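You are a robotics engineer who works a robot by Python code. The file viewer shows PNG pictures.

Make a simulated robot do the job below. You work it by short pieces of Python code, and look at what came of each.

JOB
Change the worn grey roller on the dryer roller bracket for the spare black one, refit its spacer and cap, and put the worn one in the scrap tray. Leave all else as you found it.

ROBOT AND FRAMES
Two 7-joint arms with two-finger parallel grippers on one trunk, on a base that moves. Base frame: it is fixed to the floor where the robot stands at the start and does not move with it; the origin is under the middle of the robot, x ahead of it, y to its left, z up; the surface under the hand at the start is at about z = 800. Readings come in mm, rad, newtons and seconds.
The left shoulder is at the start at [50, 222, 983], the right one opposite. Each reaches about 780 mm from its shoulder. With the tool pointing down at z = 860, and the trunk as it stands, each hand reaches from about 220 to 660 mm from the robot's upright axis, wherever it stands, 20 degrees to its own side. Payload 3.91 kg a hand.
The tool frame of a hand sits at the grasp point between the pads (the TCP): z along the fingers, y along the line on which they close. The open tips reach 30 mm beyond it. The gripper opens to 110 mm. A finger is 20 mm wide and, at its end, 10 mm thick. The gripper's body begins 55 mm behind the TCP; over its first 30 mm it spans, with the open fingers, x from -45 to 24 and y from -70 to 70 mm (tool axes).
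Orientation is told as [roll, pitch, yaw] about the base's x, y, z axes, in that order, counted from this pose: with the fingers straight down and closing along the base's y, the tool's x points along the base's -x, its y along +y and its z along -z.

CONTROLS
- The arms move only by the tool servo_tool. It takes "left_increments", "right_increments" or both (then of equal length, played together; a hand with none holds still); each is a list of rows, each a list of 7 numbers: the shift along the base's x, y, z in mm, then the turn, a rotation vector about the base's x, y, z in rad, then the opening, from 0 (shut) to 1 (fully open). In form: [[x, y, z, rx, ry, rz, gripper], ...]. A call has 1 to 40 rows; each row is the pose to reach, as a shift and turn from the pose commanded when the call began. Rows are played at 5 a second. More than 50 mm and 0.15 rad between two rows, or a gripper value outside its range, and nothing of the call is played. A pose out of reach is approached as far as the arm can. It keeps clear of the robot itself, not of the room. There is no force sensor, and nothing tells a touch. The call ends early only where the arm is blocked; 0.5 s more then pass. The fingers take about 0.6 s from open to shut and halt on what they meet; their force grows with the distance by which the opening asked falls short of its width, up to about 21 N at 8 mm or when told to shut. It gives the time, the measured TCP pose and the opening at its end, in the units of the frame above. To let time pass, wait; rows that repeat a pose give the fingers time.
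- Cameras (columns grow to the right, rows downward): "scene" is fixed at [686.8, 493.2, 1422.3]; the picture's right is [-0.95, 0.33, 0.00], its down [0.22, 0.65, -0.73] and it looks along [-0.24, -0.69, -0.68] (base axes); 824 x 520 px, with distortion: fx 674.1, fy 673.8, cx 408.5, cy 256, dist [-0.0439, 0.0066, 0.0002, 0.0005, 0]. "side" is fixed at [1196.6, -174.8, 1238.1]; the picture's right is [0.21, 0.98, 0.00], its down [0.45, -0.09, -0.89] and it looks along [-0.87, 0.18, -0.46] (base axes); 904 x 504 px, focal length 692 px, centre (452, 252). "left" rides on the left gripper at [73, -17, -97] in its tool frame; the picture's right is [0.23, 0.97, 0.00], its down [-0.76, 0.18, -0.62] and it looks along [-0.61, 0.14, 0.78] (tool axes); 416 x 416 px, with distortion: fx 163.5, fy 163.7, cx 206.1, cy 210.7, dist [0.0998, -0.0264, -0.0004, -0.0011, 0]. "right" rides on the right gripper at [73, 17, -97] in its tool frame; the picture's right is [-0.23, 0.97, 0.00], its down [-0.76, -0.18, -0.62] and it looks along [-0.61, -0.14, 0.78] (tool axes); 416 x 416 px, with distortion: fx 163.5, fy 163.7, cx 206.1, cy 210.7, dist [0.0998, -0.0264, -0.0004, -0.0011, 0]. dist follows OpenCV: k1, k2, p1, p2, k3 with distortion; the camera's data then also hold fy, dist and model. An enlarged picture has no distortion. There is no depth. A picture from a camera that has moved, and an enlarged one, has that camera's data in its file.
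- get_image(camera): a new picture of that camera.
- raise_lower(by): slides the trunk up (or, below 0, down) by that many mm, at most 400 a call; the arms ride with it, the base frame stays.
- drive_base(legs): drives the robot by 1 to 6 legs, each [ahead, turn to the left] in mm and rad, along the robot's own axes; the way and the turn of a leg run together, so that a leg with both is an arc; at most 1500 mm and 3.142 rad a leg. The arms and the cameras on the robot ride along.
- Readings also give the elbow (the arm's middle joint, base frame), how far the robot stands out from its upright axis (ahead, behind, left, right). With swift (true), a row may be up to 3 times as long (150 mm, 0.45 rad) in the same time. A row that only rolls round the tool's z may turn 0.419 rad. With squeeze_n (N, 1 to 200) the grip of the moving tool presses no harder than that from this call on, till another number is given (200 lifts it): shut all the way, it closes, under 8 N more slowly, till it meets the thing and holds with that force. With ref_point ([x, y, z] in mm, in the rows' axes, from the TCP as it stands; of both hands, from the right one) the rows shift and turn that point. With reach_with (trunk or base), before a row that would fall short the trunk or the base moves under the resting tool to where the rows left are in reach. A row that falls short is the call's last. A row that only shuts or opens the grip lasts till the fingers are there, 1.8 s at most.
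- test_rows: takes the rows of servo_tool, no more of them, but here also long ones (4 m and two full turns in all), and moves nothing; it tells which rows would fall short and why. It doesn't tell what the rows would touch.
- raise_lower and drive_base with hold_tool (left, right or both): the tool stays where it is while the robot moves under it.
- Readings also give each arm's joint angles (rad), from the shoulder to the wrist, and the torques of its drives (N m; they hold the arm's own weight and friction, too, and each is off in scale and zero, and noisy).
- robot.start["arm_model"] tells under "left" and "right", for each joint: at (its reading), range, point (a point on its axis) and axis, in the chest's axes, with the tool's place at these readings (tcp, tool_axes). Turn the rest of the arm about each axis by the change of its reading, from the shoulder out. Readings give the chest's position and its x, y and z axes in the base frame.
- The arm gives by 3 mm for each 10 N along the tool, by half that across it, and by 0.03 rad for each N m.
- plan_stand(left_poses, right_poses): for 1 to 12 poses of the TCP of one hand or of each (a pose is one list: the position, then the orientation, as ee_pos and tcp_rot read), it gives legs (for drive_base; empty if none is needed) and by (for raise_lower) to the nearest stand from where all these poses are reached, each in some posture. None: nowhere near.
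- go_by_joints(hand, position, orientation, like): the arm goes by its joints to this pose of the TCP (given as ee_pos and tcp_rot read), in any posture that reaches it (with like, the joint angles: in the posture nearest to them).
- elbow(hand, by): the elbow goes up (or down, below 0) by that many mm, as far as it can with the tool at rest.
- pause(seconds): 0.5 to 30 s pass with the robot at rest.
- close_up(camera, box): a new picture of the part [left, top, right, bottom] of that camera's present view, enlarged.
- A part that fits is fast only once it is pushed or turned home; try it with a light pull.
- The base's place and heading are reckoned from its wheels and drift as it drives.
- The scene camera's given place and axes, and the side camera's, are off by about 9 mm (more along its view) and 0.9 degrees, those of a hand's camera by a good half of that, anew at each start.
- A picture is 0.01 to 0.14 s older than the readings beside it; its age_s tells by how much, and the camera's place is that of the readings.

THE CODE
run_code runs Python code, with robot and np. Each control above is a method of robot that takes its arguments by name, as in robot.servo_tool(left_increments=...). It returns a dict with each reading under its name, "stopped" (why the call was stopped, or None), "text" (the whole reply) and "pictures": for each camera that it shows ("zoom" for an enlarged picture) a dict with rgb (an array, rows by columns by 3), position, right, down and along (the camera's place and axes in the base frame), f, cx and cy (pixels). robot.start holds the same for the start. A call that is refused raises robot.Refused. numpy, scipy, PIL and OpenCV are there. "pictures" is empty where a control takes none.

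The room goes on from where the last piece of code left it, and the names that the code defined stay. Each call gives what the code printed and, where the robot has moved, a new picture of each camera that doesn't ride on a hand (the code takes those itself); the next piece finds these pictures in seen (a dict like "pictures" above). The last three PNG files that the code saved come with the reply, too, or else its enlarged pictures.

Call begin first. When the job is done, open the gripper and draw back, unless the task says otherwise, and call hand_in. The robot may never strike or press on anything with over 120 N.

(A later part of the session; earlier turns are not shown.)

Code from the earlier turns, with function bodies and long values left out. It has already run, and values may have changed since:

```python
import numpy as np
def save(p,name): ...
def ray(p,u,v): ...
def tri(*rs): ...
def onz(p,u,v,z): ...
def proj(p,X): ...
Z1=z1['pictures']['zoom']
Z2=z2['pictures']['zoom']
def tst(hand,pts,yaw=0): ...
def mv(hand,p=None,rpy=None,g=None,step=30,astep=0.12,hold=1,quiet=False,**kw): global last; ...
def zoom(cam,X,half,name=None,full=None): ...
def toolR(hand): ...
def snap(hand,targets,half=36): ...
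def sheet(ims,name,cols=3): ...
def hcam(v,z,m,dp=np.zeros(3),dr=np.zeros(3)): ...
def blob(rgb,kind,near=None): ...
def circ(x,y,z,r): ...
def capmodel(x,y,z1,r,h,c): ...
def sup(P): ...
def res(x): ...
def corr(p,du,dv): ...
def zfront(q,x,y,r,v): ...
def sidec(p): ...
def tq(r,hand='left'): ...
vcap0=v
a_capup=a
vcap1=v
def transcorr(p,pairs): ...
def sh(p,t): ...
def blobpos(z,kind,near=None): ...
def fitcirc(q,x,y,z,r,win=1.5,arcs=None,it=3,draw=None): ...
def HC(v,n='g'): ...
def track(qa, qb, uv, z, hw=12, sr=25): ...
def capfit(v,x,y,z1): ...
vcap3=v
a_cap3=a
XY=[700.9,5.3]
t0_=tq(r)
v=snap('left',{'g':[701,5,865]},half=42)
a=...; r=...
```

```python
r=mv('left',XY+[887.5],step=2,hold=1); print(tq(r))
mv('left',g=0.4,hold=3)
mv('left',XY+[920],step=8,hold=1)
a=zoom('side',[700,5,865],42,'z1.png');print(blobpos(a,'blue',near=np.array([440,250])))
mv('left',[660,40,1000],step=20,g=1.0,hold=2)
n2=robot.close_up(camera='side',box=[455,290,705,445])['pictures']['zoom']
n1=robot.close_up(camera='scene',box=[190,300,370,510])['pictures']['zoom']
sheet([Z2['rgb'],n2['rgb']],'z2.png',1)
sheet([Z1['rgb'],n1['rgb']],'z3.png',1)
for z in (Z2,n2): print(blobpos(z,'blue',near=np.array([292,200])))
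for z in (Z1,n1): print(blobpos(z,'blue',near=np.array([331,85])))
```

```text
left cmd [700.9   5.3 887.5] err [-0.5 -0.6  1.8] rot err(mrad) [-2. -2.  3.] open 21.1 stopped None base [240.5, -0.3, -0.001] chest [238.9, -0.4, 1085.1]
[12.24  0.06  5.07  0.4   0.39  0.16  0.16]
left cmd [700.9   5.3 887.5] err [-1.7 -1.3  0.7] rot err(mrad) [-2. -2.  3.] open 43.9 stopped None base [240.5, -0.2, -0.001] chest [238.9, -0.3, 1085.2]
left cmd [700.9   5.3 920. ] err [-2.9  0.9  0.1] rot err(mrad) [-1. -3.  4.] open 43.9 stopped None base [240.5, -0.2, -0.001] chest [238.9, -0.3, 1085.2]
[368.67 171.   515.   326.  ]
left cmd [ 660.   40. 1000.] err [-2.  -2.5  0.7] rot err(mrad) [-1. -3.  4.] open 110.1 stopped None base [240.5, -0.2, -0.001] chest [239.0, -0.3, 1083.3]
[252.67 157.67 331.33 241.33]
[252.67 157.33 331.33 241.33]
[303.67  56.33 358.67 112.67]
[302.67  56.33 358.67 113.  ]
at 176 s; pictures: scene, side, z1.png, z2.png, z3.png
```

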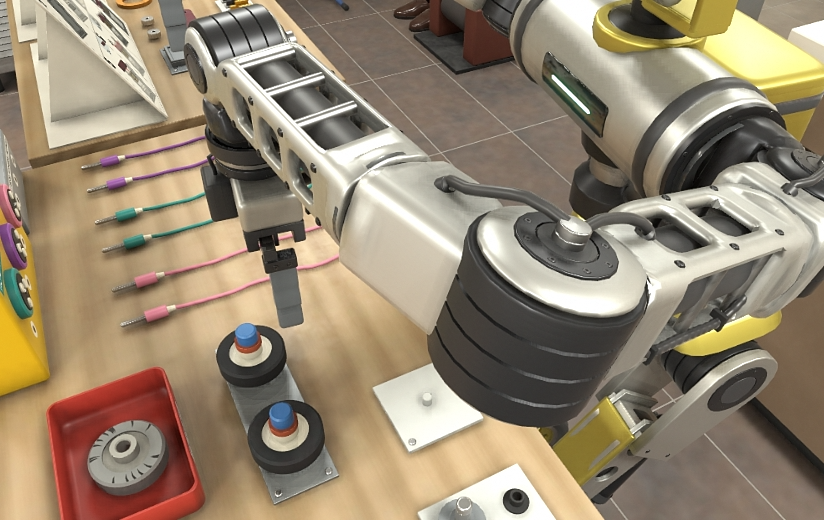

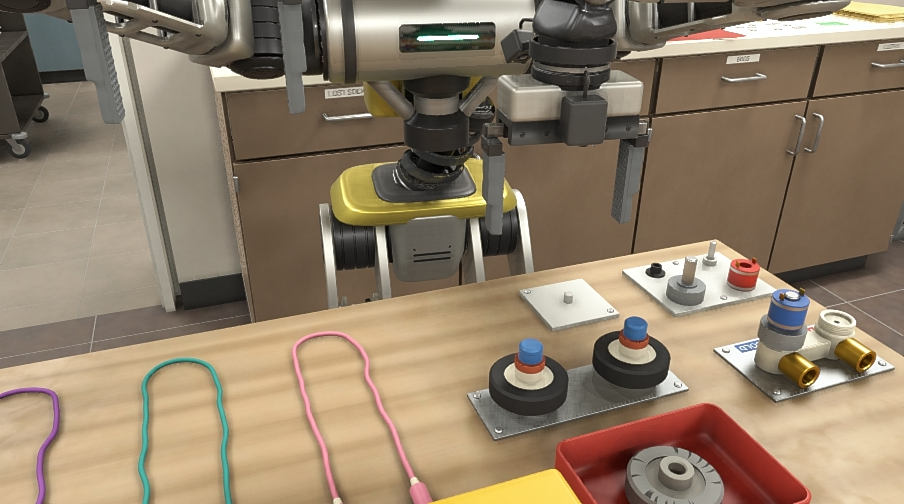

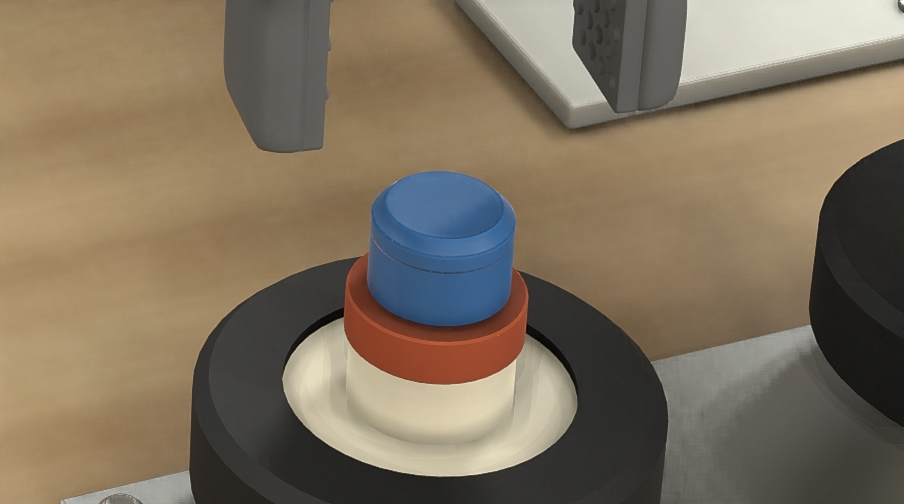

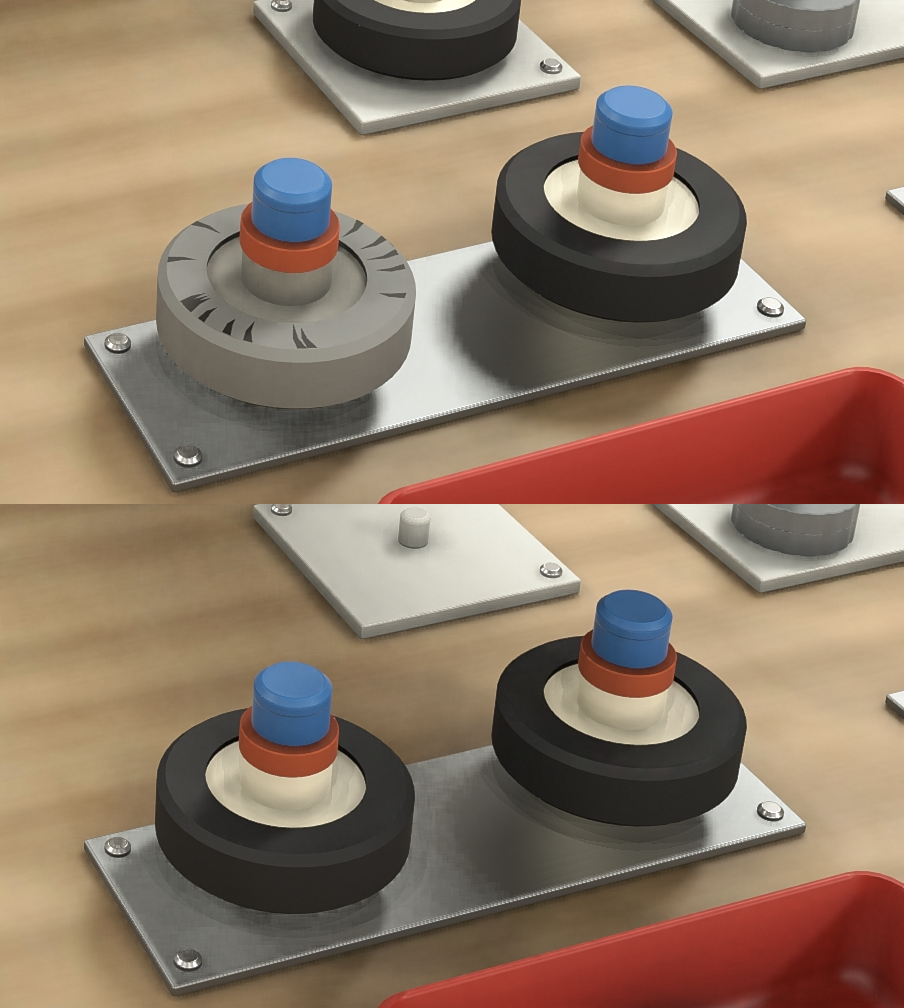

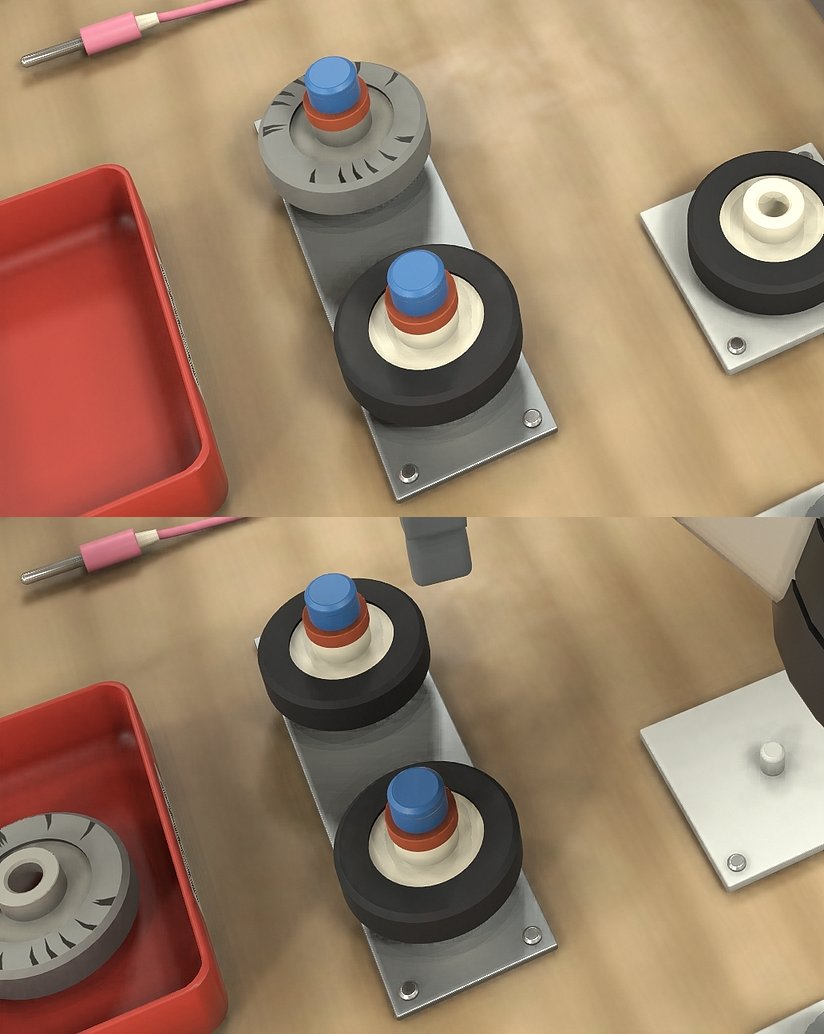

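```python
mv('left',[612,157,1070],step=25,hold=1)
r=robot.drive_base(legs=[[-200,0]]); print(r['stopped'],r['robot x, y, heading'],r['left_ee_pos'],r['right_ee_pos'])
robot.pause(seconds=2)
z=robot.close_up(camera='scene',box=[20,290,500,520])['pictures']['zoom']; save(z,'z1.png')
a=zoom('side',[700,5,865],42,'z2.png');print(blobpos(a,'blue',near=np.array([440,250])))
```

```text
left cmd [ 612.  157. 1070.] err [-1.8  0.   0.6] rot err(mrad) [-1. -3.  4.] open 110.1 stopped None base [240.5, -0.3, -0.001] chest [239.6, -0.0, 1081.5]
None [40.7, -5.4, 0.004] [411.6, 155.6, 1069.6] [500.8, -244.9, 1129.6]
[368.33 171.   515.   325.67]
at 182 s; pictures: scene, side, z1.png, z2.png
```

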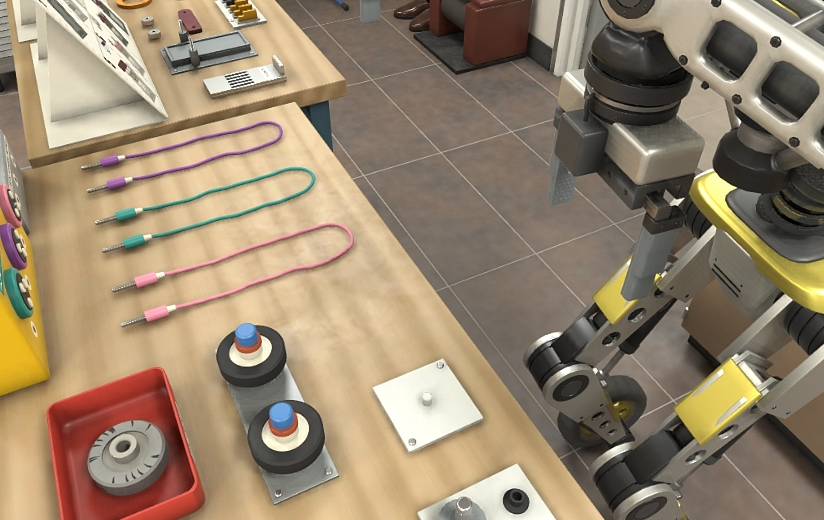

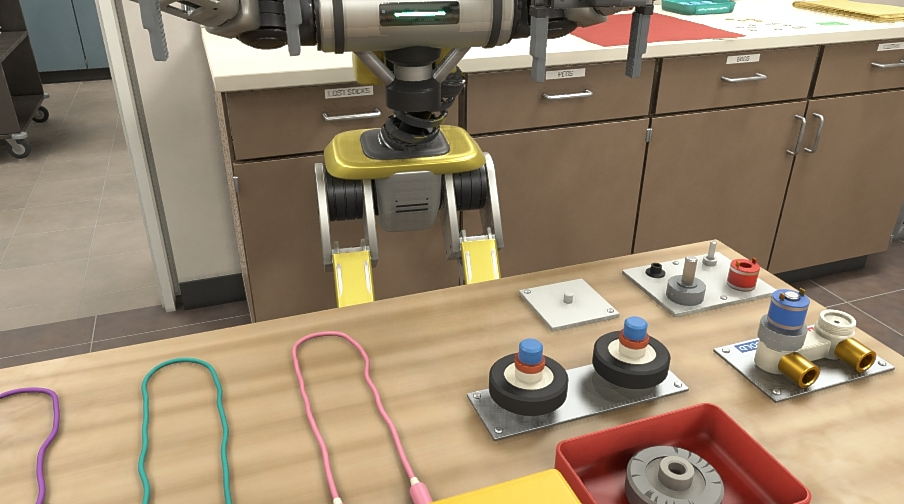

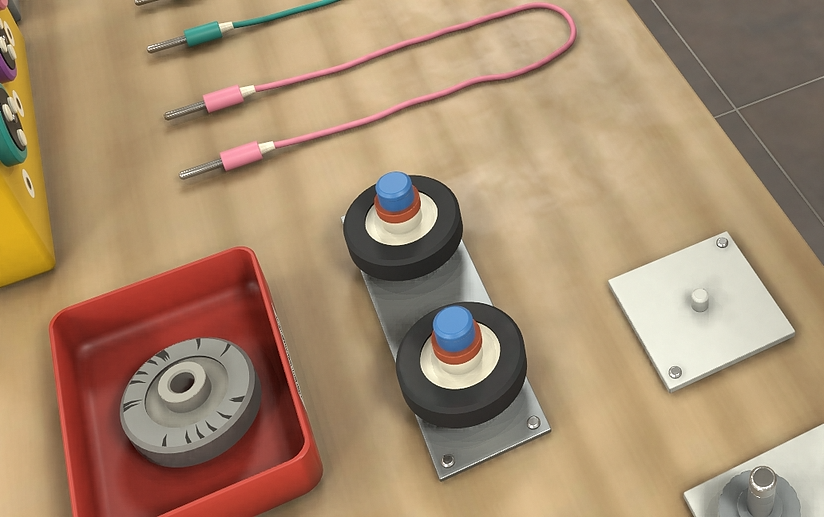

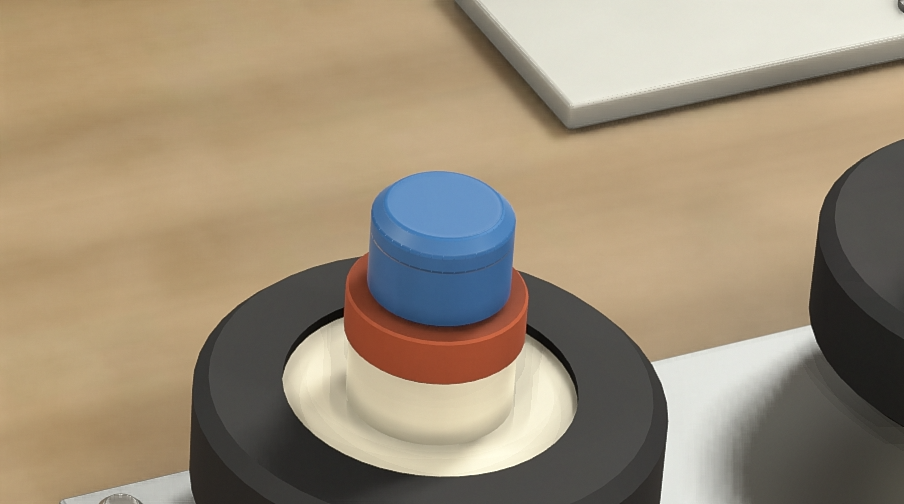

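Request:
hand_in()

```text
Handed in.
```

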